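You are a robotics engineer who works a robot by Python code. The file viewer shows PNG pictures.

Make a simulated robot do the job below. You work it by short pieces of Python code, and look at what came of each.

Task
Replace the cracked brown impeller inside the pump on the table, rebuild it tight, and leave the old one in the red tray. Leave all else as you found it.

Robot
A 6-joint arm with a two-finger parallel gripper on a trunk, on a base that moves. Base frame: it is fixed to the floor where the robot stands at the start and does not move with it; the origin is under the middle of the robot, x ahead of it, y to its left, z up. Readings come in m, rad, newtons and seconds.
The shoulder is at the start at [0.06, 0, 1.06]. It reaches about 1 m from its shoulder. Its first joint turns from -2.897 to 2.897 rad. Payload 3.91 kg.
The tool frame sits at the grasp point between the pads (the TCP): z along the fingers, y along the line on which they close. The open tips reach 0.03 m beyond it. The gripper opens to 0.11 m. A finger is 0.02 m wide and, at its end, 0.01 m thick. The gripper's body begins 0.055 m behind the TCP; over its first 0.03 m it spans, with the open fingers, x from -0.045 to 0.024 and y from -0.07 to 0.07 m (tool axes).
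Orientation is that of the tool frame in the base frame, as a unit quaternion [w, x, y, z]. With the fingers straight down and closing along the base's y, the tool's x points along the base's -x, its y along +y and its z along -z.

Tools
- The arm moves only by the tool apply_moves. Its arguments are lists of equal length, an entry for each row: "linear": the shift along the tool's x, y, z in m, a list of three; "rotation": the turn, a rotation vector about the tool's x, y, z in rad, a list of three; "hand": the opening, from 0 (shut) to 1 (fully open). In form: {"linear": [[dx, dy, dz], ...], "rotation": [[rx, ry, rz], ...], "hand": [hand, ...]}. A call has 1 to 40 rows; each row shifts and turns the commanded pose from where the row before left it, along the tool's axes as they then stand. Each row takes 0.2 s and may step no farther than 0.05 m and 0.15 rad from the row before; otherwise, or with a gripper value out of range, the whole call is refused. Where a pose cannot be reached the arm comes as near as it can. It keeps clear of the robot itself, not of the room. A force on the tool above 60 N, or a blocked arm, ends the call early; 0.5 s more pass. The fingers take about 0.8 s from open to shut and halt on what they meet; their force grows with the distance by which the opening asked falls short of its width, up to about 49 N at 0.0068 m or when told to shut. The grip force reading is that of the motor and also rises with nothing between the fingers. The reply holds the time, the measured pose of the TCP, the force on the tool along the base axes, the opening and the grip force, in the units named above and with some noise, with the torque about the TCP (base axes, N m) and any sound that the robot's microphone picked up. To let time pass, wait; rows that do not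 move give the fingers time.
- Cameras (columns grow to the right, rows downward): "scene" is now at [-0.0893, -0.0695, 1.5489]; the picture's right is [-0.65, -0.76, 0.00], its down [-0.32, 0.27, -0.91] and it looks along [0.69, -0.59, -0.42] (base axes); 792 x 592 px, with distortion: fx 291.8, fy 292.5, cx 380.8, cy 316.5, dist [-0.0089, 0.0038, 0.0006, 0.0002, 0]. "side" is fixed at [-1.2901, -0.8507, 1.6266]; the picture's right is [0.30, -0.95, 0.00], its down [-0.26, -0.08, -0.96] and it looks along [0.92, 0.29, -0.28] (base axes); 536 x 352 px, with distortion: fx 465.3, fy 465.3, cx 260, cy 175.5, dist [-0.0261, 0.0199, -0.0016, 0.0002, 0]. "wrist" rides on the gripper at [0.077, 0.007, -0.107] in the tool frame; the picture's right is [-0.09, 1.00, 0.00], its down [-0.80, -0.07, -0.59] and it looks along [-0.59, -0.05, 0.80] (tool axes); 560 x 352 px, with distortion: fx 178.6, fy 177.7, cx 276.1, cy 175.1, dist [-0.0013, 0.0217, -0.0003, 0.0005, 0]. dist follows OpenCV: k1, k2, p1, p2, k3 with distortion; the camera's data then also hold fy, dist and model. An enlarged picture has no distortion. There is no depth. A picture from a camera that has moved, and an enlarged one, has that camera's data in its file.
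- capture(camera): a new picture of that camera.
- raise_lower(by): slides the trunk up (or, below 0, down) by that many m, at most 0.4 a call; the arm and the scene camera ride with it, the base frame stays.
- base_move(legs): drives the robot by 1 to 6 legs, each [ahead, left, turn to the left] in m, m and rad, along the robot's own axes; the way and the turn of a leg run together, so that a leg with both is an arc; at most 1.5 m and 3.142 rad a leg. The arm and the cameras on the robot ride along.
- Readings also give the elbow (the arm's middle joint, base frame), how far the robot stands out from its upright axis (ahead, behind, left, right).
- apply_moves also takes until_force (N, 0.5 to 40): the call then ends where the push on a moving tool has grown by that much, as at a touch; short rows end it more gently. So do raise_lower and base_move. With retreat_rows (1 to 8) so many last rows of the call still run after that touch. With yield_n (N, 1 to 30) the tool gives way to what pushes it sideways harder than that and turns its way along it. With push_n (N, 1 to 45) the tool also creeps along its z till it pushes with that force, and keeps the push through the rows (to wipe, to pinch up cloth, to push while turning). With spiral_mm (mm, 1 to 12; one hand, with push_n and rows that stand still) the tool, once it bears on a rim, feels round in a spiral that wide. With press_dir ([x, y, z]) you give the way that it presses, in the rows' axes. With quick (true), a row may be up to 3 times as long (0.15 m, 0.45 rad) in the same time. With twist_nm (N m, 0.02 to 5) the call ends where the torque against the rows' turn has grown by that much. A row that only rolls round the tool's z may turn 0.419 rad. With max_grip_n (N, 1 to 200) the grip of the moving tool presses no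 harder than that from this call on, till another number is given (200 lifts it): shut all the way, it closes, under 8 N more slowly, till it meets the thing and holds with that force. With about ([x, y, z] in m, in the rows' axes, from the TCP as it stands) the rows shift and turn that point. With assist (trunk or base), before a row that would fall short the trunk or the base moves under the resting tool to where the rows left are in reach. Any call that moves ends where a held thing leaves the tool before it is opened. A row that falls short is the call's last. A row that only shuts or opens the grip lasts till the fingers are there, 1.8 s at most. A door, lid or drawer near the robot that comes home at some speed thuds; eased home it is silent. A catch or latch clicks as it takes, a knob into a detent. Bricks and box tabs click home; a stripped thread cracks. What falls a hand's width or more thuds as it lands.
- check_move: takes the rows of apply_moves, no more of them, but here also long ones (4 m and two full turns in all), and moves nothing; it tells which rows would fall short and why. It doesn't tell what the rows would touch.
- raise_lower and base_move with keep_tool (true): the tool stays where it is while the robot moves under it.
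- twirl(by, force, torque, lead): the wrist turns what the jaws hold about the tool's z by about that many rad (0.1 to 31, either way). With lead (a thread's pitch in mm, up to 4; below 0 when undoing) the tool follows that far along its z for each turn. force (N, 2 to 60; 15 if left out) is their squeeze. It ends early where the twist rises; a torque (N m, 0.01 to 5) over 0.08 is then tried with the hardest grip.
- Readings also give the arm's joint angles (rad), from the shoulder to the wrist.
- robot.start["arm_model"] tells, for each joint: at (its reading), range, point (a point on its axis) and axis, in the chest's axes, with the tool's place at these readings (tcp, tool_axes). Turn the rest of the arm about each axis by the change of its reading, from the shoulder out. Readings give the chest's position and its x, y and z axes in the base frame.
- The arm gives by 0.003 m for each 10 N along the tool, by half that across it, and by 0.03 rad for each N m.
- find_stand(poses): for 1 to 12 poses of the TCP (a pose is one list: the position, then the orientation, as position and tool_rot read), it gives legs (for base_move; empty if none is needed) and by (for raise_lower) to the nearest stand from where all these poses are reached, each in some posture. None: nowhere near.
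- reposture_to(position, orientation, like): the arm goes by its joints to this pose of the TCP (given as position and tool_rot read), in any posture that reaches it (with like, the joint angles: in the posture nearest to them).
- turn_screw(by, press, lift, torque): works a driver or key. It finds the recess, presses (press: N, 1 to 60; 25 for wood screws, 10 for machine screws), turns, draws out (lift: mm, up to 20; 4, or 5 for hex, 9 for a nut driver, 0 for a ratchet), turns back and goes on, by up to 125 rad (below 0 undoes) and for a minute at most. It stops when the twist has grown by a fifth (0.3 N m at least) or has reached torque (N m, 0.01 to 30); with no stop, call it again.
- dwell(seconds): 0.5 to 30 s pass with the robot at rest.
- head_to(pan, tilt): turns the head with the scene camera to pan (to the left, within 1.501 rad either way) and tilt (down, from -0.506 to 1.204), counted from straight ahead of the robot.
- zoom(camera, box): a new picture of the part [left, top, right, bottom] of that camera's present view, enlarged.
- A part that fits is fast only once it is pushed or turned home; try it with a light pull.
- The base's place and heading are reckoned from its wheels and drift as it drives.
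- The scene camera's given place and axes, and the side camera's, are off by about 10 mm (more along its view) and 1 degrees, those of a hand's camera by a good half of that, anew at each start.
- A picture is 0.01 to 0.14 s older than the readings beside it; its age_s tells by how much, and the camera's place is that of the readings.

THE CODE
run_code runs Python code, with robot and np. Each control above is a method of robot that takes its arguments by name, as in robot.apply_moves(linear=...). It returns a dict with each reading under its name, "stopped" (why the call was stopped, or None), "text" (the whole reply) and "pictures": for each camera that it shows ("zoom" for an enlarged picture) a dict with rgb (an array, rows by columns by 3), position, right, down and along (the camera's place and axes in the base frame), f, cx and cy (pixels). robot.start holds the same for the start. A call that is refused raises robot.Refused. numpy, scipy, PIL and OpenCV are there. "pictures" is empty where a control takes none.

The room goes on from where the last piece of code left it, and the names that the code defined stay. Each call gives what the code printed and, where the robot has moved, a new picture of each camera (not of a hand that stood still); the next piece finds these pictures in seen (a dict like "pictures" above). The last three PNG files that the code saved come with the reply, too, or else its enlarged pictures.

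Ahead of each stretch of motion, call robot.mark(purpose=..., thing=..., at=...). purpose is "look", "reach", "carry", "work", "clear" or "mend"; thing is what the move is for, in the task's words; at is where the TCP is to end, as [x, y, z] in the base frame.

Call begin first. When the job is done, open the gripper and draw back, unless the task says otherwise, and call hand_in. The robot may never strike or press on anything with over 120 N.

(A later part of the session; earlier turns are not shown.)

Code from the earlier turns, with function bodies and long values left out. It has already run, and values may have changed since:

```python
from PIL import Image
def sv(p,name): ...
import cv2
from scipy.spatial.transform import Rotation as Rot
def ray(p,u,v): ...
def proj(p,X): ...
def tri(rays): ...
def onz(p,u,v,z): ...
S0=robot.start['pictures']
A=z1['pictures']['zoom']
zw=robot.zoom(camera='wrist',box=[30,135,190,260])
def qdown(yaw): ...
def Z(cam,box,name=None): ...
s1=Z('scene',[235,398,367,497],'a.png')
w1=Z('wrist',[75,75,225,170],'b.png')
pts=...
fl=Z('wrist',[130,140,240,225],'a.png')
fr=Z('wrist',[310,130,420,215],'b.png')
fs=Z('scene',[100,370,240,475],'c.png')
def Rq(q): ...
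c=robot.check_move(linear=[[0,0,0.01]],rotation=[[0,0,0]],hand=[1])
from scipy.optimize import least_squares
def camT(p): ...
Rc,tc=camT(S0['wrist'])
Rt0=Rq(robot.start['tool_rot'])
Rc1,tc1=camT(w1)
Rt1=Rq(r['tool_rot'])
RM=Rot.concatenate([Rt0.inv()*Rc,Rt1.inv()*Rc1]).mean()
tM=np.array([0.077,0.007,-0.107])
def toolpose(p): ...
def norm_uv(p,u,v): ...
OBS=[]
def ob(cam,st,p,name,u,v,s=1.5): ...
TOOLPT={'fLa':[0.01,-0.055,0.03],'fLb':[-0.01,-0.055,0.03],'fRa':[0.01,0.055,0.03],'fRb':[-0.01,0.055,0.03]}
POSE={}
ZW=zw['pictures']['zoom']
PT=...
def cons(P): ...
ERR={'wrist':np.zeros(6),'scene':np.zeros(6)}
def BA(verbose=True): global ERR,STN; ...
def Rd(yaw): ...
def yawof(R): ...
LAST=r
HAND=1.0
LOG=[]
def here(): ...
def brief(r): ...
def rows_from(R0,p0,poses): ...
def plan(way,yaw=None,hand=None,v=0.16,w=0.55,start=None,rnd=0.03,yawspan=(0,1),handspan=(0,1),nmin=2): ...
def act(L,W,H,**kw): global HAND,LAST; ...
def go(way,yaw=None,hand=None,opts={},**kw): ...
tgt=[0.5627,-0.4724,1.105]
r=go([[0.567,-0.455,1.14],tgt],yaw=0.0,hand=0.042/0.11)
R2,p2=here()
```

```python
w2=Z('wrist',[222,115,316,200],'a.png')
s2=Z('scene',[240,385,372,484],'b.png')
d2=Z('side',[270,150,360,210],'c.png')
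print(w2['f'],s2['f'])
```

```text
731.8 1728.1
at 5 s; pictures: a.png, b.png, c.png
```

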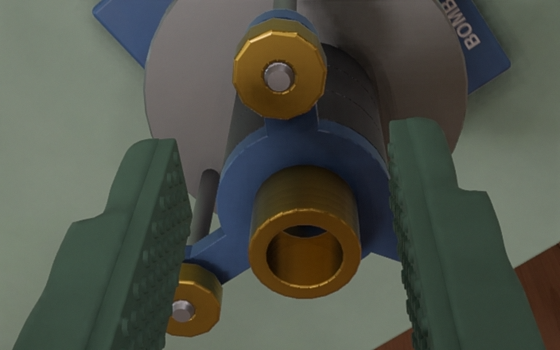

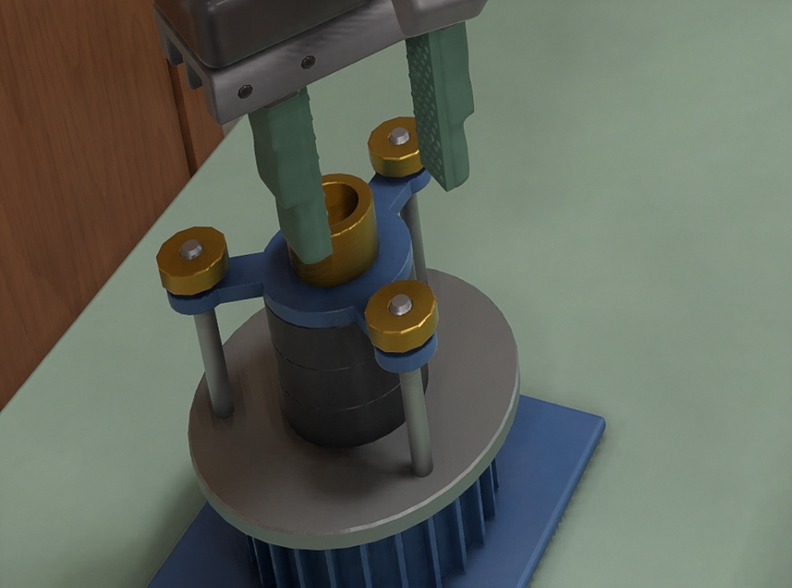

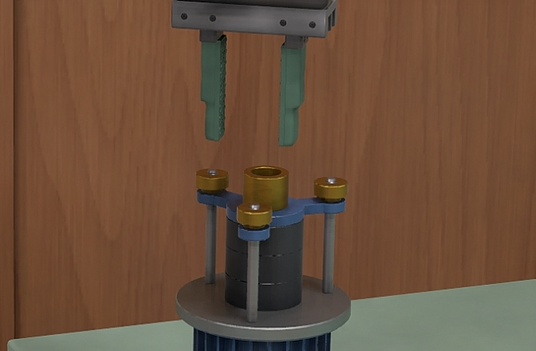

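```python
POSE[2]=toolpose(w2)
ob('wrist',2,w2,'nutF',278,77,1);ob('wrist',2,w2,'outlet',304,254,1);ob('wrist',2,w2,'nutB',181,311,1)
hw=0.042/2
TOOLPT.update({'gLa':[0.01,-hw,0.03],'gLb':[-0.01,-hw,0.03],'gRa':[0.01,hw,0.03],'gRb':[-0.01,hw,0.03]})
ob('wrist',2,w2,'gLa',176,139,3);ob('wrist',2,w2,'gRa',390,122,3);ob('wrist',2,w2,'gLb',192,206,4);ob('wrist',2,w2,'gRb',389,190,4)
ob('scene',2,s2,'gRa',332,256,3);ob('scene',2,s2,'gLa',449,191,3)
for k,uv in {'nutL':(191,248),'nutF':(400,303),'nutB':(399,134)}.items(): ob('scene',2,s2,k,*uv,1.5)
BA()
def corr(p,cam):
    e=ERR[cam]; Rc,tc=camT(p); Rn=Rc*Rot.from_rotvec(e[:3]); M=Rn.as_matrix()
    q=dict(p); q.update(position=tc+Rc.apply(e[3:]),right=M[:,0],down=M[:,1],along=M[:,2]); return q
def circ(c,r,n=72): 
    t=np.linspace(0,2*np.pi,n+1); return np.array(c)+r*np.stack([np.cos(t),np.sin(t),0*t],1)
def overlay(p,cam,curves,name,sc=2,crop=None):
    q=corr(p,cam) if cam else p; im=cv2.resize(np.ascontiguousarray(p['rgb']).astype('uint8'),None,fx=sc,fy=sc,interpolation=cv2.INTER_CUBIC)
    cols=[(255,0,0),(0,255,0),(0,255,255),(255,0,255),(255,255,0),(255,255,255)]
    for i,c in enumerate(curves):
        uv=(proj(q,c)+0.5)*sc-0.5
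        for a in uv: cv2.circle(im,(int(round(a[0])),int(round(a[1]))),1,cols[i%6],-1)
    if crop is not None: im=im[crop[1]*sc:crop[3]*sc,crop[0]*sc:crop[2]*sc]
    Image.fromarray(im).save(name)
def pumpcurves():
    cs=[]
    for k in('nutF','nutL','nutB'):
        c=PT[k]; cs.append(np.vstack([circ(c,0.003,12),circ(c-[0,0,0.003],0.012,36),circ(c-[0,0,0.013],0.012,36)]))
    cs.append(np.vstack([circ(PT['outlet'],0.015,48),circ(PT['outlet'],0.010,36)]))
    return cs
overlay(w2,'wrist',pumpcurves(),'a.png');overlay(s2,'scene',pumpcurves(),'b.png',crop=(130,80,560,480));overlay(w1,'wrist',pumpcurves(),'c.png')
```

```text
cost 20.439684076955324 n 118
{'wrist': array([-0.    , -0.0013, -0.0003,  0.0045, -0.0028,  0.0028]), 'scene': array([-0.0109,  0.0057, -0.0099,  0.0045,  0.0034,  0.0226])} [ 0.0054 -0.0039 -0.0005]
sd {'wrist': array([0.0047, 0.0042, 0.0031, 0.0007, 0.0008, 0.0008]), 'scene': array([0.0047, 0.0056, 0.0048, 0.004 , 0.0037, 0.0028])}
nutL [ 0.6402 -0.4282  1.0245] [0.0011 0.0007 0.0014]
nutF [ 0.5644 -0.4766  1.0245] [0.0009 0.0007 0.0014]
nutB [ 0.6441 -0.5182  1.0245] [0.0012 0.0008 0.0014]
outlet [ 0.6161 -0.4743  1.0351] [0.0011 0.0007 0.0013]
rodF [ 0.5644 -0.4765  0.9345] [0.001  0.0007 0.0021]
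rodL [ 0.6403 -0.4282  0.9345] [0.0012 0.0007 0.0021]
res wrist 2 gLb [ 4.1357 10.5   ]
res wrist 2 gRb [-0.8194 12.3733]
res scene 2 gRa [ 4.6691 -4.9934]
at 5 s; pictures: a.png, b.png, c.png
```

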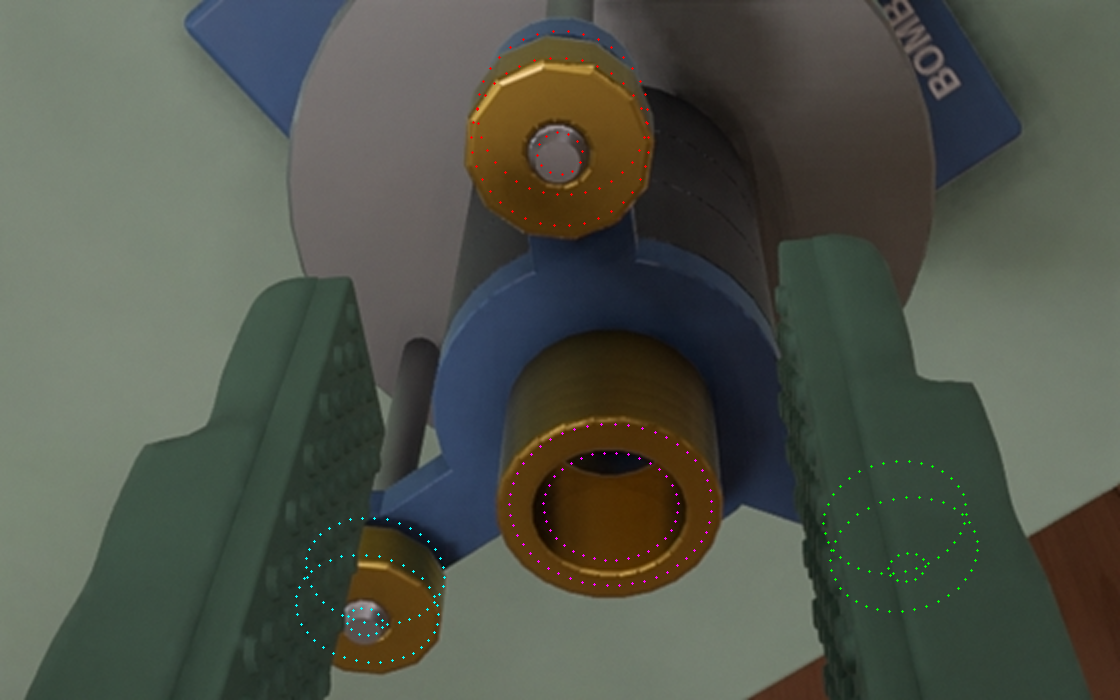

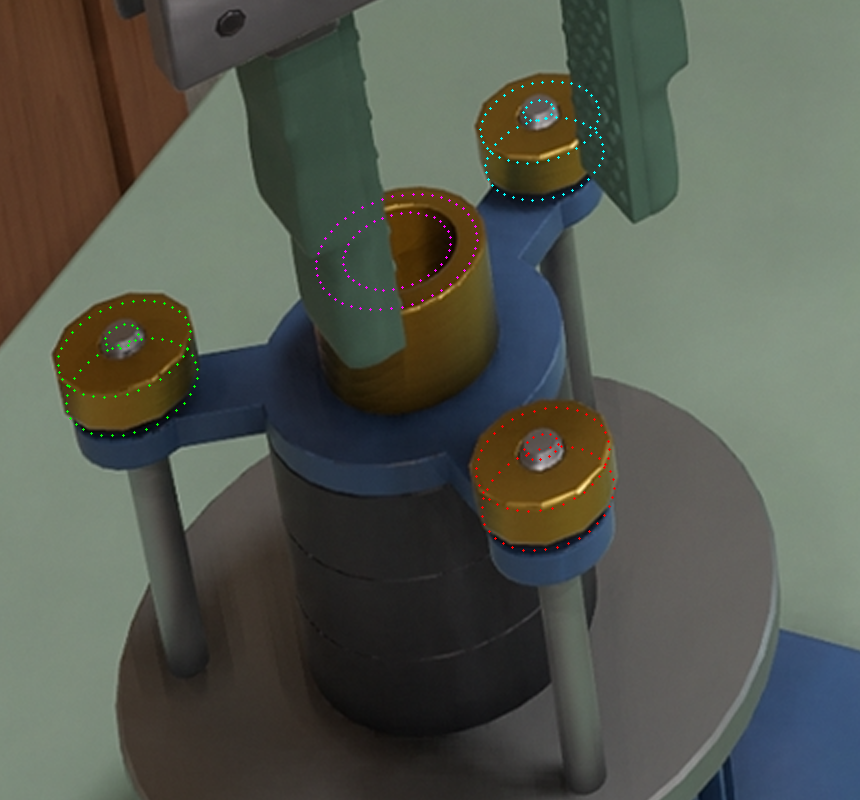

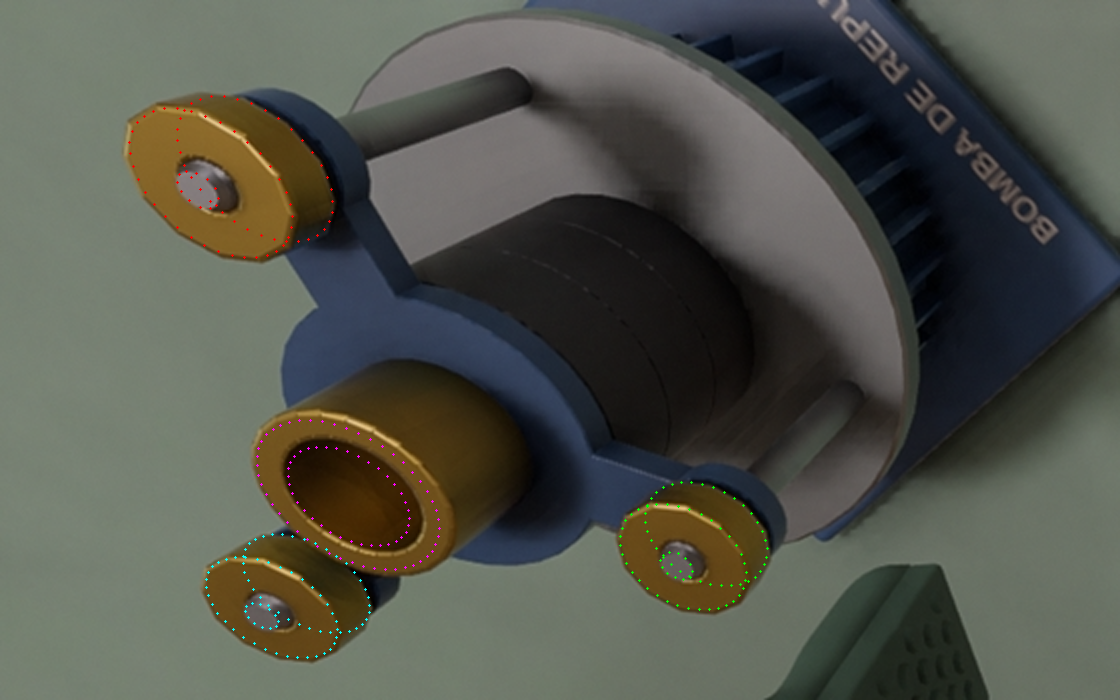

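```python
OBS[:]=[o for o in OBS if o['name'] not in('gLb','gRb')]
ob('wrist',2,w2,'gLb',192,215,4)
BA(False); print(PT['nutF'],ERR)
tgt=[PT['nutF'][0],PT['nutF'][1],1.044]
robot.mark(purpose='reach',thing='front thumb nut of the pump',at=tgt)
r=go([[tgt[0],tgt[1],1.075],tgt],yaw=0.0,hand=0.036/0.11,v=0.06)
print(here()[1])
w3=Z('wrist',[222,125,316,205],'a.png')
s3=Z('scene',[240,385,372,484],'b.png')
d3=Z('side',[270,150,360,210],'c.png')
```

```text
[ 0.5642 -0.4765  1.0245] {'wrist': array([ 0.0003, -0.0018, -0.0006,  0.0046, -0.0031,  0.0029]), 'scene': array([-0.0114,  0.0059, -0.0101,  0.0044,  0.0031,  0.0226])}
t 7.7 pos [0.5635, -0.4771, 1.0428] yaw 0.002 F [-0.7, -0.6, -0.2] T [0.01, 0.04, -0.01] w 0.051 gf 0.0 j [0.555, 0.412, 0.0, 1.689, 0.0, 1.035, -0.557] stopped None
    joints allow a turn about the tool's z of: [3.491, -2.443]
[ 0.5618 -0.4754  1.0427]
at 8 s; pictures: scene, wrist, side, a.png, b.png, c.png
```

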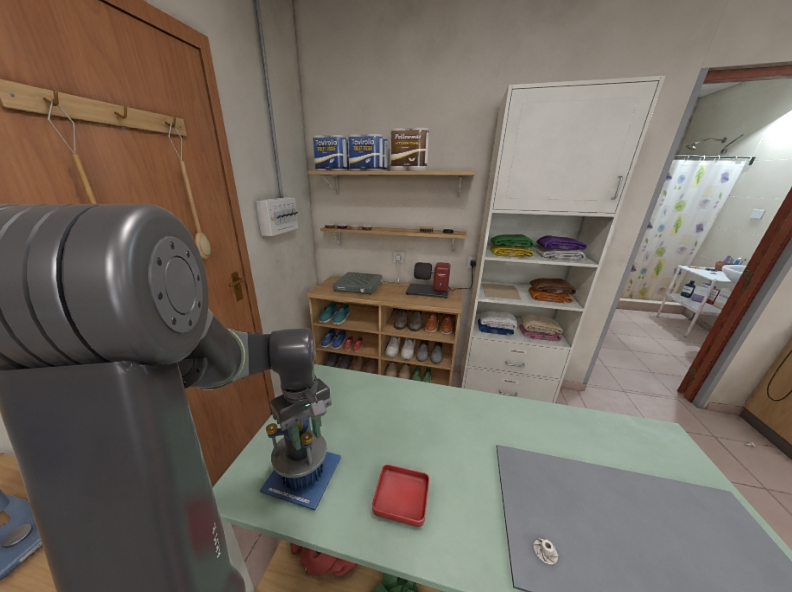

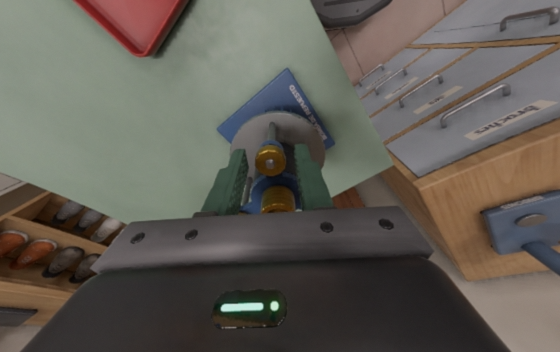

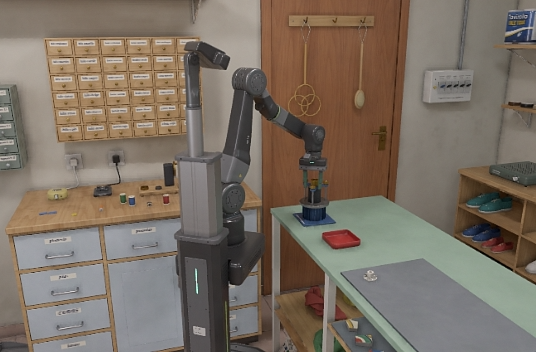

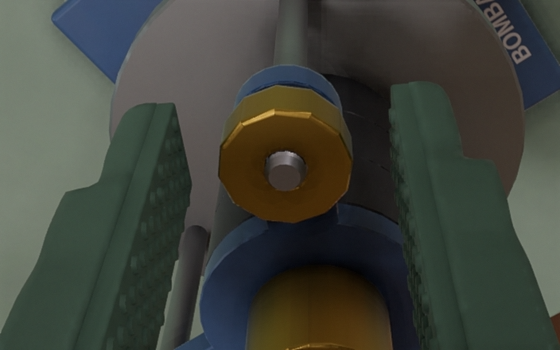

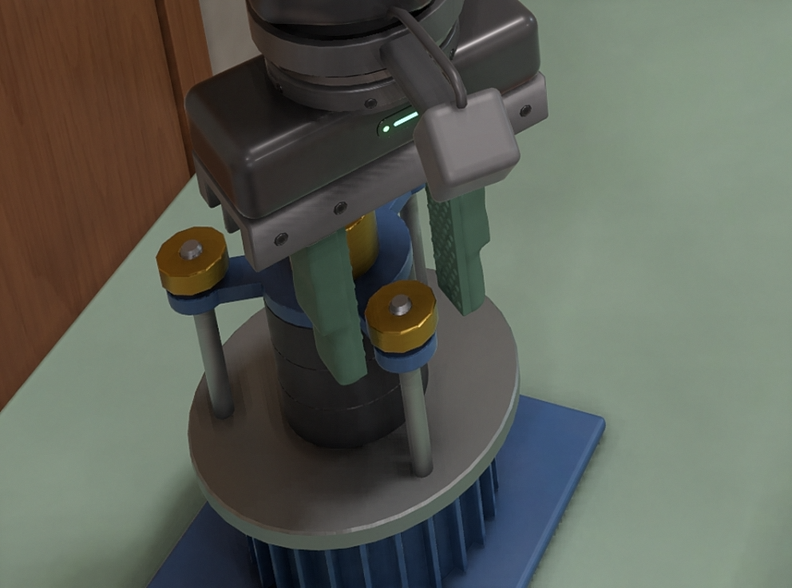

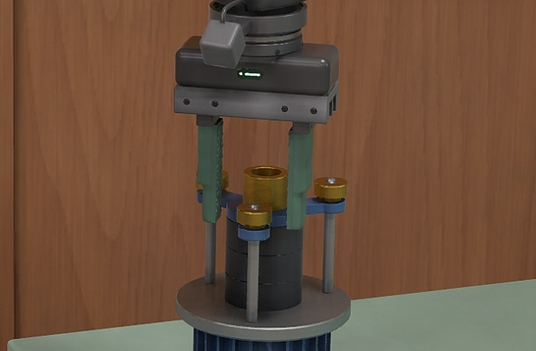

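```python
for p in (s1,s2,s3): print(p['position'],p['right'],p['along'])
for p in (w1,w2,w3): 
    R_,p_=toolpose(p); print(p_,(R_*Rd(0).inv()).as_rotvec(),p['f'])
def blob(p,u,v,rad=9,frac=0.5):
    g=np.asarray(p['rgb']).astype(float).mean(2); u0,v0=int(u),int(v)
    for it in range(3):
        sub=g[v0-rad:v0+rad+1,u0-rad:u0+rad+1]; yy,xx=np.mgrid[-rad:rad+1,-rad:rad+1]
        bg=np.median(sub[(xx**2+yy**2>(rad-2)**2)]); m=(sub<bg-(bg-sub.min())*frac)&(xx**2+yy**2<=rad**2)
        hull=cv2.convexHull(np.stack([xx[m],yy[m]],1).astype(np.int32)); M=cv2.moments(hull)
        uu=u0+M['m10']/M['m00'];vv=v0+M['m01']/M['m00'];u0,v0=int(round(uu)),int(round(vv))
    return uu,vv
wa=Z('wrist',[120,200,214,259],'a.png'); wb=Z('wrist',[310,195,404,254],'b.png')
w3b=Z('wrist',[222,132,316,191],'c.png')
```

```text
[ 0.0969 -0.2733  1.5489] [-0.6535 -0.7569  0.0002] [ 0.688  -0.5941 -0.4167]
[ 0.097  -0.2742  1.5489] [-0.6536 -0.7569 -0.0002] [ 0.688  -0.5939 -0.417 ]
[ 0.0972 -0.2743  1.5489] [-0.6535 -0.7569 -0.0002] [ 0.688  -0.5939 -0.4171]
[ 0.6041 -0.2712  1.1526] [-0.0004  0.003   0.0005] 655.3
[ 0.5632 -0.4733  1.106 ] [ 0.0011 -0.0009  0.0012] 731.8
[ 0.5618 -0.4754  1.0427] [-0.0024 -0.0038  0.0016] 777.2
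at 8 s; pictures: a.png, b.png, c.png
```

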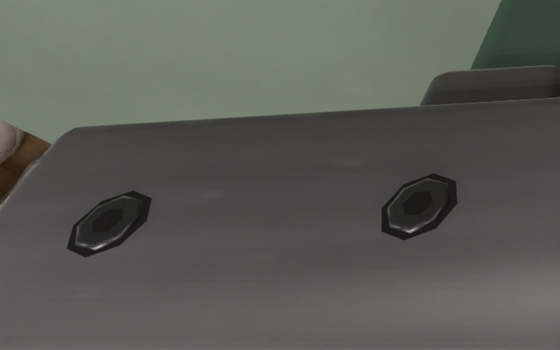

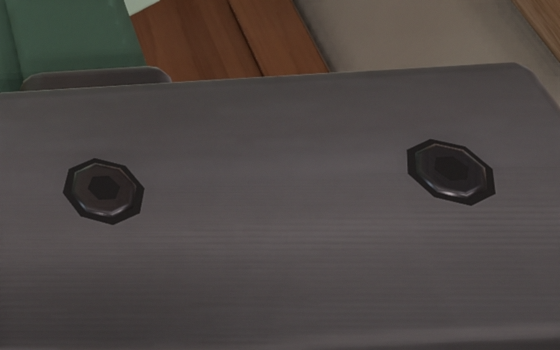

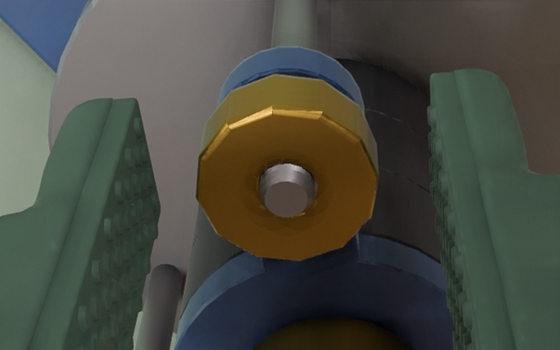

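```python
POSE[3]=toolpose(w3)
ob('wrist',3,w3b,'nutF',286,198,1.2)
ob('wrist',3,wa,'sc1',109.5,223.5,1.5);ob('wrist',3,wa,'sc2',419,206.5,1.5);ob('wrist',3,wb,'sc3',103.5,191,1.5);ob('wrist',3,wb,'sc4',451,172,1.5)
for k,uv in {'sc4':(181,288),'sc3':(280,250),'sc2':(497,166),'sc1':(578,135)}.items(): ob('scene',1,fs,k,*blob(fs,*uv,rad=15),1)
for k,uv in {'sc4':(245,91),'sc3':(308,62)}.items(): ob('scene',2,s2,k,*blob(s2,*uv,rad=10),1)
for k,uv in {'sc4':(281,239),'sc3':(340,207),'sc1':(525,110)}.items(): ob('scene',3,s3,k,*blob(s3,*uv,rad=9),1)
for k,uv in {'nutL':(191,248),'nutF':(400,303)}.items(): ob('scene',3,s3,k,*uv,1.5)
TP=np.array([0.022,0.03,0.055,-0.06,0.0095])  # screws x, y inner, y outer, z ; pad half width
def toolpts(tp):
    d={'sc1':[tp[0],-tp[2],tp[3]],'sc2':[tp[0],-tp[1],tp[3]],'sc3':[tp[0],tp[1],tp[3]],'sc4':[tp[0],tp[2],tp[3]]}
    for k,v in TOOLPT.items():
        if k[:2]!='sc': d[k]=[np.sign(v[0])*tp[4],v[1],v[2]]
    return d
for o in OBS:
    if o['cam']=='scene' and o['name'][0] in 'fg': o['s']=6/o['f']
def BA(verbose=True):
    global ERR,STN,TP
    names=list(PT); sts=sorted(POSE); ns=6*len(sts)
    x0=np.concatenate([ERR['wrist'],ERR['scene'],np.zeros(3),TP,np.zeros(ns)]+[PT[n] for n in names])
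    def unpack(x):
        e={'wrist':x[:6],'scene':x[6:12]}; od=x[12:15]; tp=x[15:20]
        sn={s:x[20+6*i:26+6*i] for i,s in enumerate(sts)}
        P={n:x[20+ns+3*i:23+ns+3*i] for i,n in enumerate(names)}
        return e,od,tp,sn,P
    PM={s:POSE[s][0].as_matrix() for s in sts}
    def res(x):
        e,od,tp,sn,P=unpack(x); out=[]; TPs=toolpts(tp)
        eR={k:Rot.from_rotvec(v[:3]).as_matrix() for k,v in e.items()}
        sR=dict(zip(sts,Rot.from_rotvec([sn[s][:3] for s in sts]).as_matrix()))
        for o in OBS:
            if 'M' not in o: o['M']=o['T'][0].as_matrix()
            st=o['st']; pt=POSE[st][1]
            if o['name'] in TPs:
                X=PM[st]@np.array(TPs[o['name']])+pt
                if o['cam']=='scene': X=pt+sR[st]@(X-pt)+sn[st][3:]
            else:
                X=P[o['name']]
                if st==0: X=X+np.array([od[0]-od[2]*X[1],od[1]+od[2]*X[0],0])
                if o['cam']=='wrist': X=pt+sR[st].T@(X-pt-sn[st][3:])
            c=o['M'].T@(X-o['T'][1]); c=eR[o['cam']].T@(c-e[o['cam']][3:])
            out+=list((c[:2]/c[2]-o['xy'])/o['s'])
        out+=list(e['wrist'][:3]/0.01)+list(e['wrist'][3:]/0.006)+list(e['scene'][:3]/0.018)+list(e['scene'][3:]/[0.01,0.01,0.02])+list(od/[0.006,0.006,0.008])
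        for s in sts: out+=list(sn[s][:3]/0.0025)+list(sn[s][3:]/0.0008)
        out+=[(tp[4]-0.0095)/0.0007]
        return np.array(out+cons(P))
    sol=least_squares(res,x0,x_scale=1e-3,loss='soft_l1',f_scale=2)
    e,od,tp,sn,P=unpack(sol.x); ERR={k:v.copy() for k,v in e.items()}; STN=sn; TP=tp.copy()
    cov=np.linalg.pinv(sol.jac.T@sol.jac); sd=np.sqrt(np.diag(cov)); es,_,tps,_,Ps=unpack(sd)
    for n in names: PT[n]=P[n].copy()
    if verbose:
        print('cost',sol.cost,'n',len(sol.fun)); print(ERR,od,'tp',tp,tps); print('sd',es)
        for n in names: print(n,P[n],Ps[n])
        for s in sts: print('st',s,sn[s],'true tcp',POSE[s][1]+sn[s][3:])
        f=sol.fun
        for i,o in enumerate(OBS):
            if np.hypot(*f[2*i:2*i+2])>2.2: print('res',o['cam'],o['st'],o['name'],f[2*i:2*i+2]*o['s']*o['f'])
BA()
def truepose(st): return Rot.from_rotvec(STN[st][:3])*POSE[st][0],POSE[st][1]+STN[st][3:]
R_,p_=truepose(3); print('nut in tool',R_.inv().apply(PT['nutF']-p_))
```

```text
cost 10.685341653392083 n 155
{'wrist': array([ 0.0031, -0.0027,  0.0005,  0.0048, -0.0025,  0.0033]), 'scene': array([-0.0101,  0.006 , -0.0062,  0.0053,  0.0053,  0.0217])} [ 0.0052 -0.0043 -0.0008] tp [ 0.0216  0.0252  0.046  -0.0619  0.0093] [0.0007 0.0001 0.0002 0.0007 0.0003]
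sd {'wrist': array([0.0044, 0.0023, 0.0014, 0.0002, 0.0007, 0.0008]), 'scene': array([0.0036, 0.0032, 0.0033, 0.0022, 0.0028, 0.0024])}
nutL [ 0.6401 -0.4279  1.0239] [0.0011 0.0007 0.0013]
nutF [ 0.5642 -0.4761  1.0239] [0.0008 0.0006 0.0013]
nutB [ 0.6438 -0.5179  1.0239] [0.0011 0.0008 0.0013]
outlet [ 0.6159 -0.474   1.0344] [0.001  0.0007 0.0013]
rodF [ 0.5643 -0.4761  0.9339] [0.0009 0.0007 0.0019]
rodL [ 0.6402 -0.4279  0.9339] [0.0011 0.0007 0.0019]
st 0 [ 0.0001  0.0001 -0.0001 -0.0001 -0.     -0.    ] true tcp [ 0.4176 -0.0691  1.153 ]
st 1 [-0.0003 -0.0012  0.0007  0.0003 -0.0003 -0.0002] true tcp [ 0.6043 -0.2715  1.1524]
st 2 [ 0.0004 -0.0007  0.0001 -0.0002  0.0006 -0.0004] true tcp [ 0.563  -0.4727  1.1055]
st 3 [ 0.0002  0.0021 -0.0004  0.0001 -0.0003  0.0007] true tcp [ 0.5619 -0.4757  1.0434]
nut in tool [-0.0023 -0.0004  0.0195]
at 8 s; pictures: none, as the robot has not moved
```

```python
robot.mark(purpose='work',thing='front thumb nut of the pump',at=[0.5642,-0.4761,1.045])
r=act([[-0.001,-0.0002,0],[-0.001,-0.0002,0]],[[0,0,0]]*2,[0.032/0.11]*2)
r=robot.twirl(by=-6.28,force=20,torque=1.0,lead=-1.5); brief(r)
print(here()[1])
w4=Z('wrist',[222,132,316,191],'a.png')
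s4=Z('scene',[240,385,372,484],'b.png')
d4=Z('side',[270,150,360,210],'c.png')
```

```text
t 8.5 pos [0.566, -0.4772, 1.0436] yaw 0.002 F [-0.4, 0.8, 0.5] T [0.02, 0.01, -0.02] w 0.032 gf 0.0 j [0.553, 0.415, 0.0, 1.682, 0.0, 1.038, -0.555] stopped None
    joints allow a turn about the tool's z of: [3.491, -2.443]
t 41.7 pos [0.564, -0.4764, 1.0445] yaw 0.000 F [0.3, 0.4, 0.5] T [0.0, -0.02, -0.03] w 0.0385 gf 0.0 j [0.559, 0.412, 0.0, 1.686, 0.005, 1.038, -0.56] stopped None
    mean force: [0.11, -0.09, -0.22]
    fingers rolled: -6.283
    strokes: 4
[ 0.5627 -0.4761  1.0436]
at 42 s; pictures: scene, wrist, side, a.png, b.png, c.png
```

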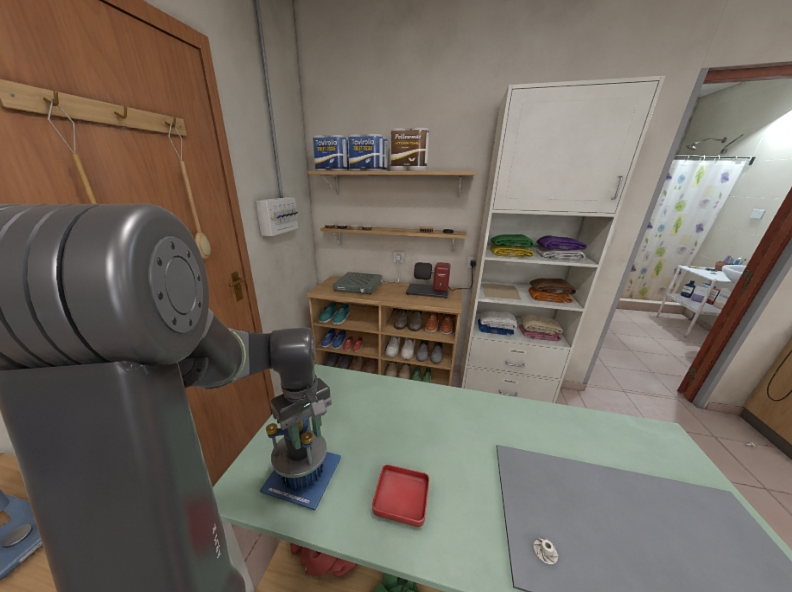

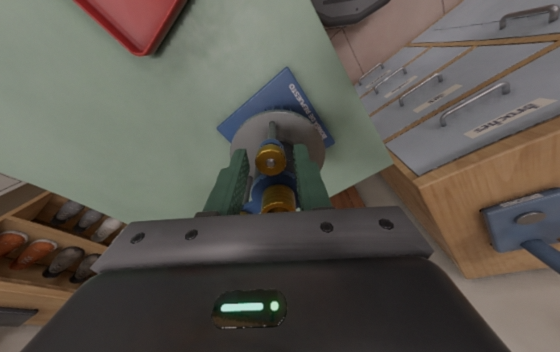

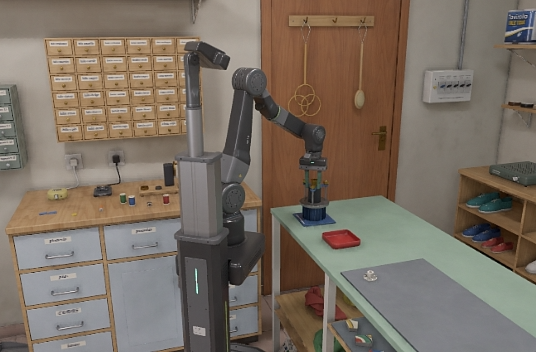

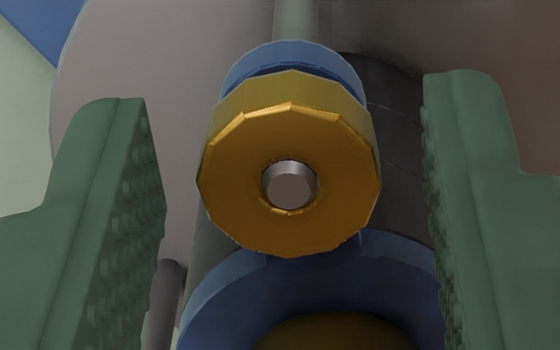

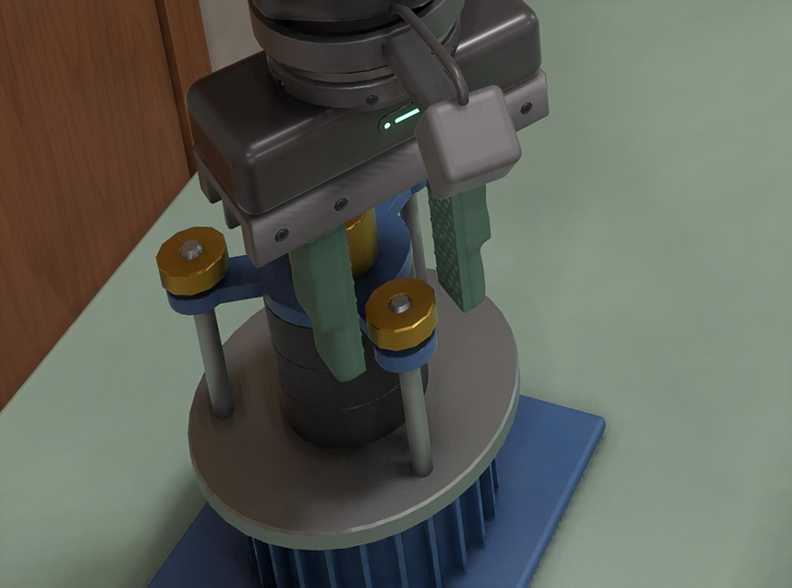

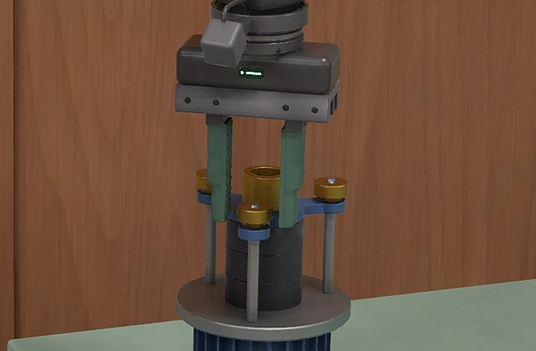

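```python
def brassmask(p,box):
    a=np.asarray(p['rgb']).astype(float)[box[1]:box[3],box[0]:box[2]]
    s=(a[...,0]-a[...,2])/(a.sum(2)+1); return np.clip((s-0.15)/0.15,0,1)
def cen(p,box):
    m=(brassmask(p,box)>0.5).astype(np.uint8); n,l,st,c=cv2.connectedComponentsWithStats(m); i=1+np.argmax(st[1:,4])
    ys,xs=np.nonzero(l==i); h=cv2.convexHull(np.stack([xs,ys],1).astype(np.int32)); M=cv2.moments(h)
    return np.array([box[0]+M['m10']/M['m00'],box[1]+M['m01']/M['m00']])
a,b=cen(s3,(360,270,445,360)),cen(s4,(360,270,445,360)); print(a,b,b-a)
print(cen(s3,(150,220,235,300)),cen(s4,(150,220,235,300)))
q=corr(s4,'scene'); print(proj(q,PT['nutF']+[0,0,0.001])-proj(q,PT['nutF']))
im=np.hstack([d3['rgb'][190:245,225:285],d4['rgb'][190:245,225:285]]); Image.fromarray(cv2.resize(im.astype('uint8'),None,fx=8,fy=8,interpolation=cv2.INTER_CUBIC)).save('a.png')
im=np.hstack([s3['rgb'][270:380,355:450],s4['rgb'][270:380,355:450]]); Image.fromarray(cv2.resize(im.astype('uint8'),None,fx=5,fy=5,interpolation=cv2.INTER_CUBIC)).save('b.png')
```

```text
[400.9079 315.0955] [400.4948 312.866 ] [-0.4131 -2.2295]
[192.2131 260.7332] [192.1524 260.643 ]
[[-0.2721 -1.9723]]
at 42 s; pictures: a.png, b.png
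```

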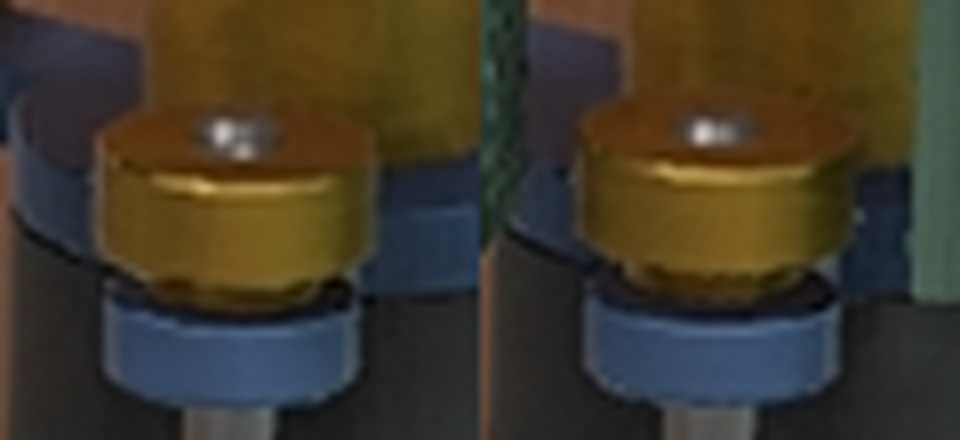

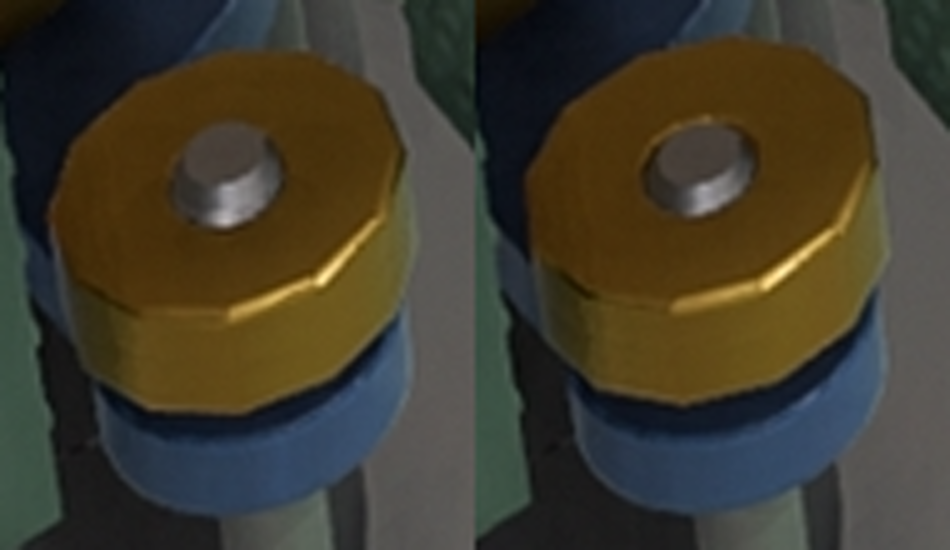

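```python
r=robot.twirl(by=-31,force=15,torque=1.0,lead=-1.25); brief(r)
print(here()[1])
w5=Z('wrist',[222,132,316,191],'a.png')
s5=Z('scene',[240,385,372,484],'b.png')
d5=Z('side',[270,150,360,210],'c.png')
```

```text
t 103.3 pos [0.5631, -0.4787, 1.0472] yaw 2.106 F [-0.2, 0.6, -0.2] T [0.0, 0.02, 0.0] w 0.0376 gf 0.1 j [0.56, 0.405, 0.0, 1.681, 0.007, 1.047, -2.67] stopped None
    mean force: [0.15, 0.36, -0.11]
    fingers rolled: -14.661
    strokes: 6
[ 0.5641 -0.4773  1.0475]
at 103 s; pictures: scene, wrist, side, a.png, b.png, c.png
```

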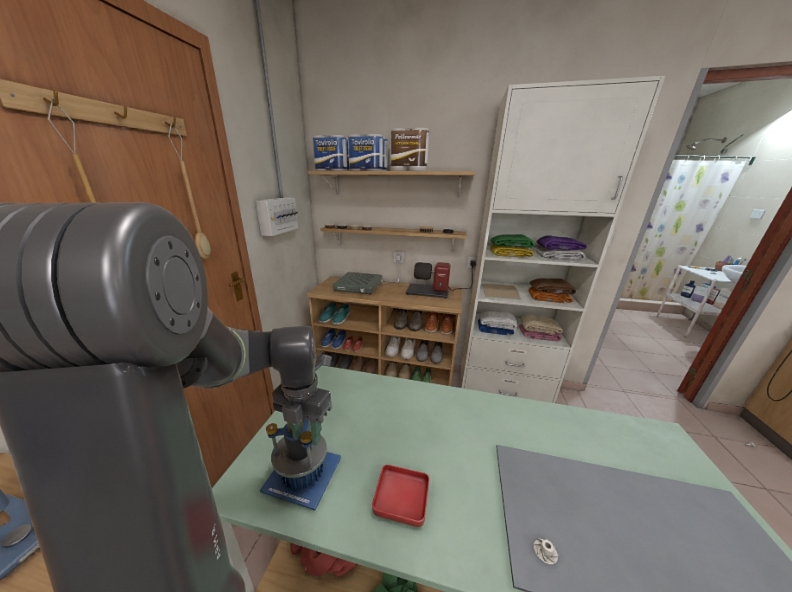

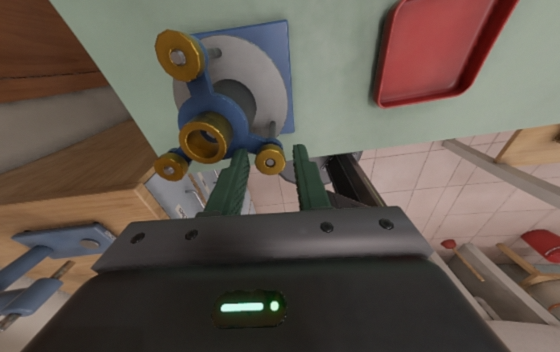

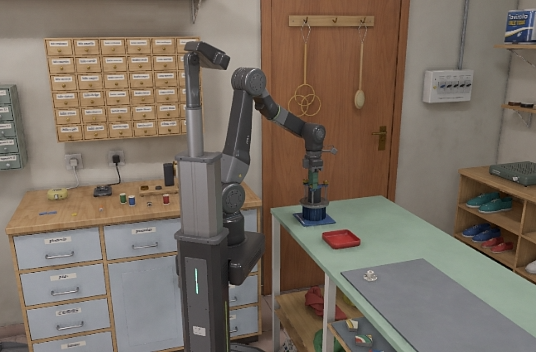

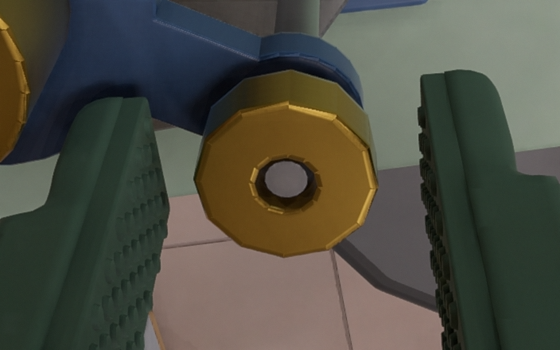

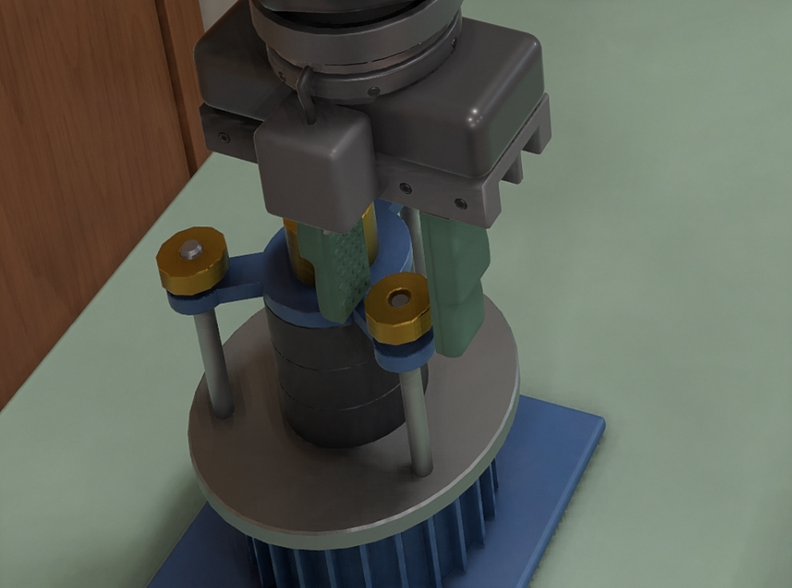

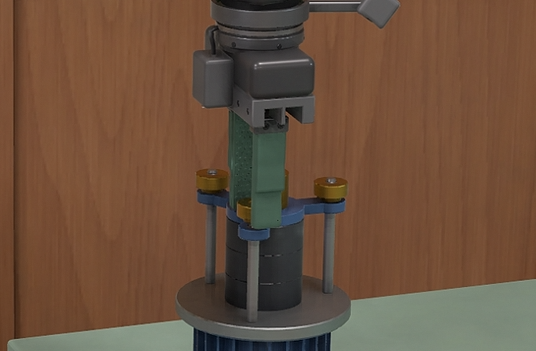

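```python
print(r['text'])
w5b=Z('wrist',[140,25,300,190],'a.png')
w5c=Z('wrist',[145,115,245,185],'b.png')
w5d=Z('wrist',[135,25,235,88],'c.png')
```

```text
time_s: 103.3
position: [0.5631, -0.4787, 1.0472]
tool_rot: [-0.003, 0.869, -0.495, 0.004]
ft_force: [-0.2, 0.6, -0.2]
mean force: [0.15, 0.36, -0.11]
wrist_torque: [0.0, 0.02, 0.0]
grip_width: 0.0376
grasp_force: 0.1
joint angles: [0.56, 0.405, 0.0, 1.681, 0.007, 1.047, -2.67]
elbow: [0.3499, -0.2681, 1.4755]
trunk travel left (down, up): [-0.475, 0.065]
robot x, y, heading: [0.1858, -0.203, -0.001]
stands out: [0.466, 0.28, 0.28, 0.371]
chest position: [0.1871, -0.2044, 1.0601]
chest axes: [[1.0, 0.0007, -0.0005], [-0.0007, 1.0, 0.0008], [0.0005, -0.0008, 1.0]]
head pan, tilt: [-0.712, 0.429]
fingers rolled: -14.661
strokes: 6
at 103 s; pictures: a.png, b.png, c.png
```

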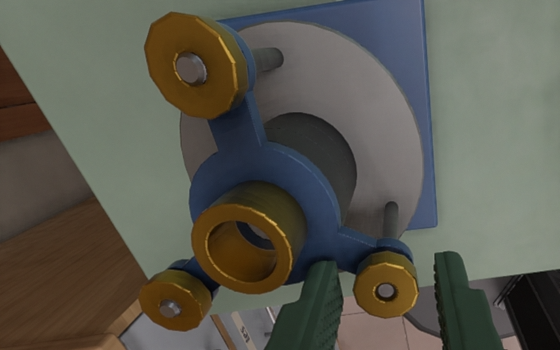

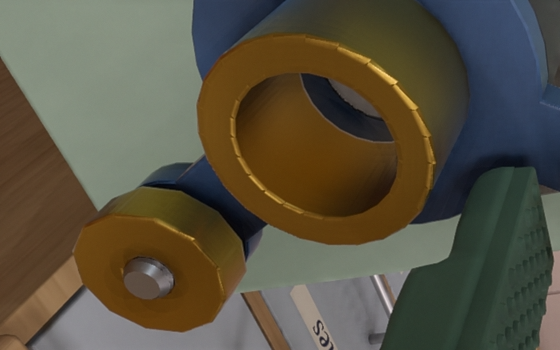

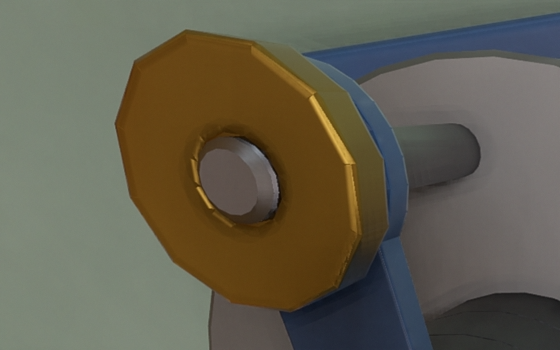

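```python
POSE[4]=toolpose(w4);POSE[5]=toolpose(w5)
ob('wrist',4,w4,'nutF',289,190,1.2)
for k,uv in {'sc4':(282,235),'sc3':(341,204),'sc1':(526,107)}.items(): ob('scene',4,s4,k,*blob(s4,*uv,rad=9),1)
ob('wrist',5,w5,'nutF',285,180,1.2);ob('wrist',5,w5c,'nutL',142,280,1.2);ob('wrist',5,w5c,'outlet',315,143,3);ob('wrist',5,w5d,'nutB',228,181,1.5)
BA()
for st in(4,5):
    R_,p_=truepose(st); print('nut in tool',R_.inv().apply(PT['nutF']-p_),(R_*Rd(yawof(R_)).inv()).as_rotvec())
r=robot.twirl(by=-31,force=15,lead=-1.25); brief(r)
print(here()[1])
w6=Z('wrist',[222,132,316,191],'a.png')
s6=Z('scene',[240,385,372,484],'b.png')
d6=Z('side',[270,150,360,210],'c.png')
```

```text
cost 16.086247943794202 n 183
{'wrist': array([ 0.0014, -0.0028,  0.0004,  0.0048, -0.0027,  0.0032]), 'scene': array([-0.0079,  0.006 , -0.0045,  0.0057,  0.007 ,  0.0213])} [ 0.0059 -0.0045 -0.0011] tp [ 0.0218  0.0252  0.046  -0.0619  0.0093] [0.0006 0.0001 0.0002 0.0006 0.0003]
sd {'wrist': array([0.0038, 0.0021, 0.0013, 0.0002, 0.0006, 0.0007]), 'scene': array([0.0031, 0.0029, 0.0029, 0.002 , 0.0025, 0.0022])}
nutL [ 0.6402 -0.428   1.024 ] [0.0006 0.0005 0.0009]
nutF [ 0.564  -0.4759  1.0243] [0.0005 0.0004 0.0008]
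nutB [ 0.6438 -0.5178  1.0242] [0.0007 0.0006 0.0009]
outlet [ 0.6161 -0.4742  1.0341] [0.0006 0.0005 0.0009]
rodF [ 0.5641 -0.4759  0.9343] [0.0006 0.0005 0.0015]
rodL [ 0.6402 -0.428   0.9343] [0.0007 0.0006 0.0015]
st 0 [ 0.0003  0.0002  0.0001 -0.      0.     -0.    ] true tcp [ 0.4177 -0.0691  1.1529]
st 1 [-0.0004 -0.0011  0.0008  0.0002 -0.0002 -0.0003] true tcp [ 0.6042 -0.2714  1.1523]
st 2 [ 0.0004 -0.0014 -0.0001 -0.0003  0.0007 -0.0006] true tcp [ 0.5629 -0.4726  1.1054]
st 3 [ 0.0006  0.0013 -0.0002  0.0001 -0.0001  0.0007] true tcp [ 0.5619 -0.4755  1.0434]
st 4 [ 0.0003  0.0015 -0.0008  0.0001  0.      0.0004] true tcp [ 0.5627 -0.476   1.044 ]
st 5 [ 0.0011 -0.001   0.0004  0.     -0.0003 -0.0001] true tcp [ 0.5641 -0.4776  1.0474]
nut in tool [-0.0012  0.0001  0.0197] [ 0.0015 -0.0064 -0.    ]
nut in tool [-0.0015 -0.0006  0.0231] [ 0.0043 -0.0101 -0.    ]
t 133.3 pos [0.5646, -0.4773, 1.0544] yaw 2.108 F [-0.4, 0.4, 0.3] T [0.02, -0.02, 0.01] w 0.0233 gf 14.0 j [0.56, 0.396, 0.0, 1.669, 0.01, 1.072, -2.67] stopped it has come off its thread and is still held
    fingers rolled: -6.283
    strokes: 3
    stopped: it has come off its thread and is still held
[ 0.5623 -0.4763  1.053 ]
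at 133 s; pictures: scene, wrist, side, a.png, b.png, c.png
```

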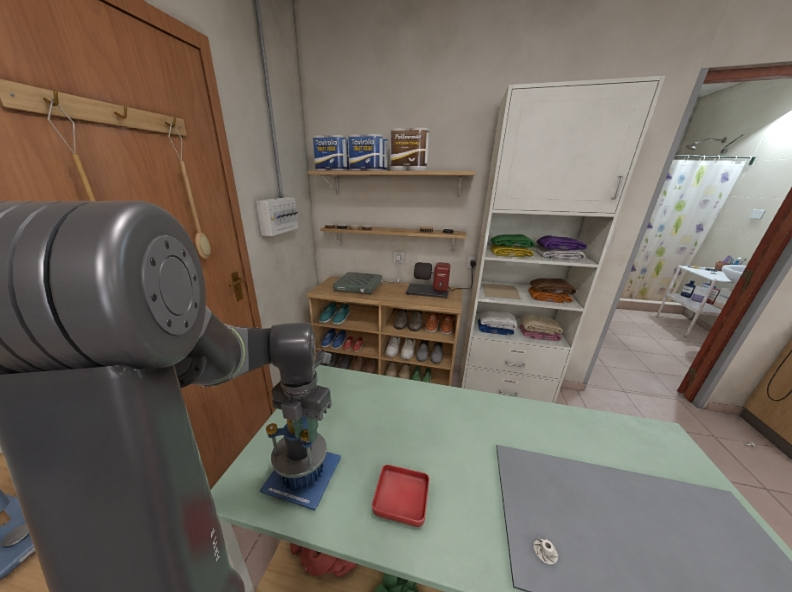

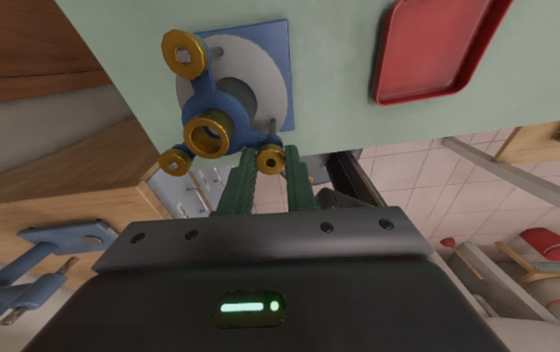

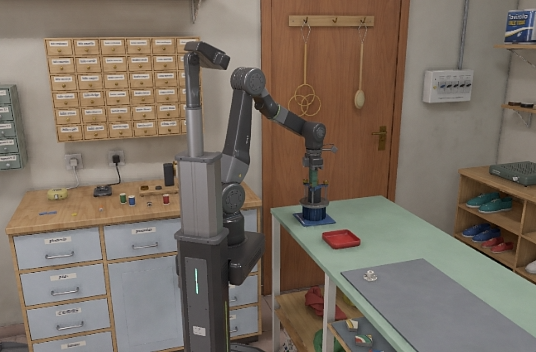

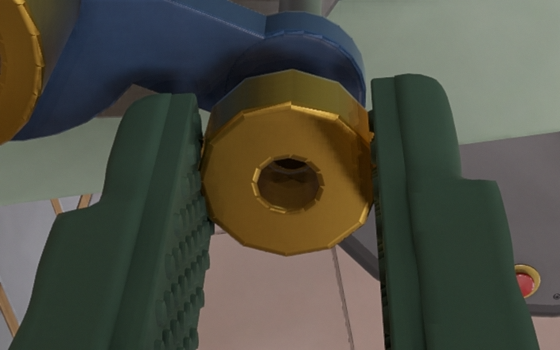

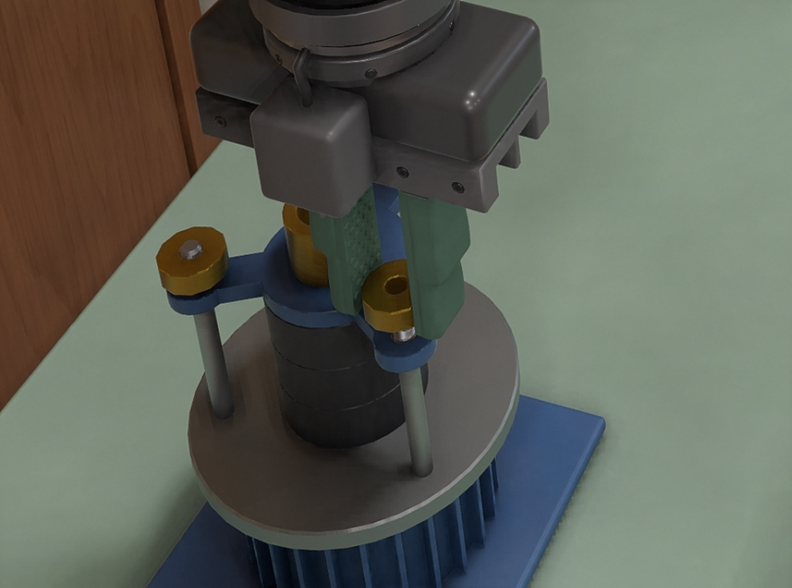

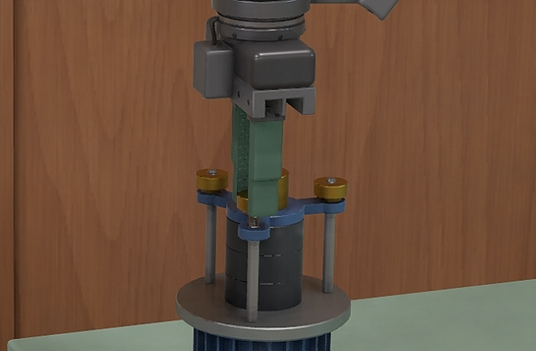

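```python
w6t=Z('wrist',[360,0,530,112],'a.png')
w6p=Z('wrist',[200,10,330,140],'b.png')
s6t=Z('scene',[255,440,445,535],'c.png')
```

```text
at 133 s; pictures: a.png, b.png, c.png
```

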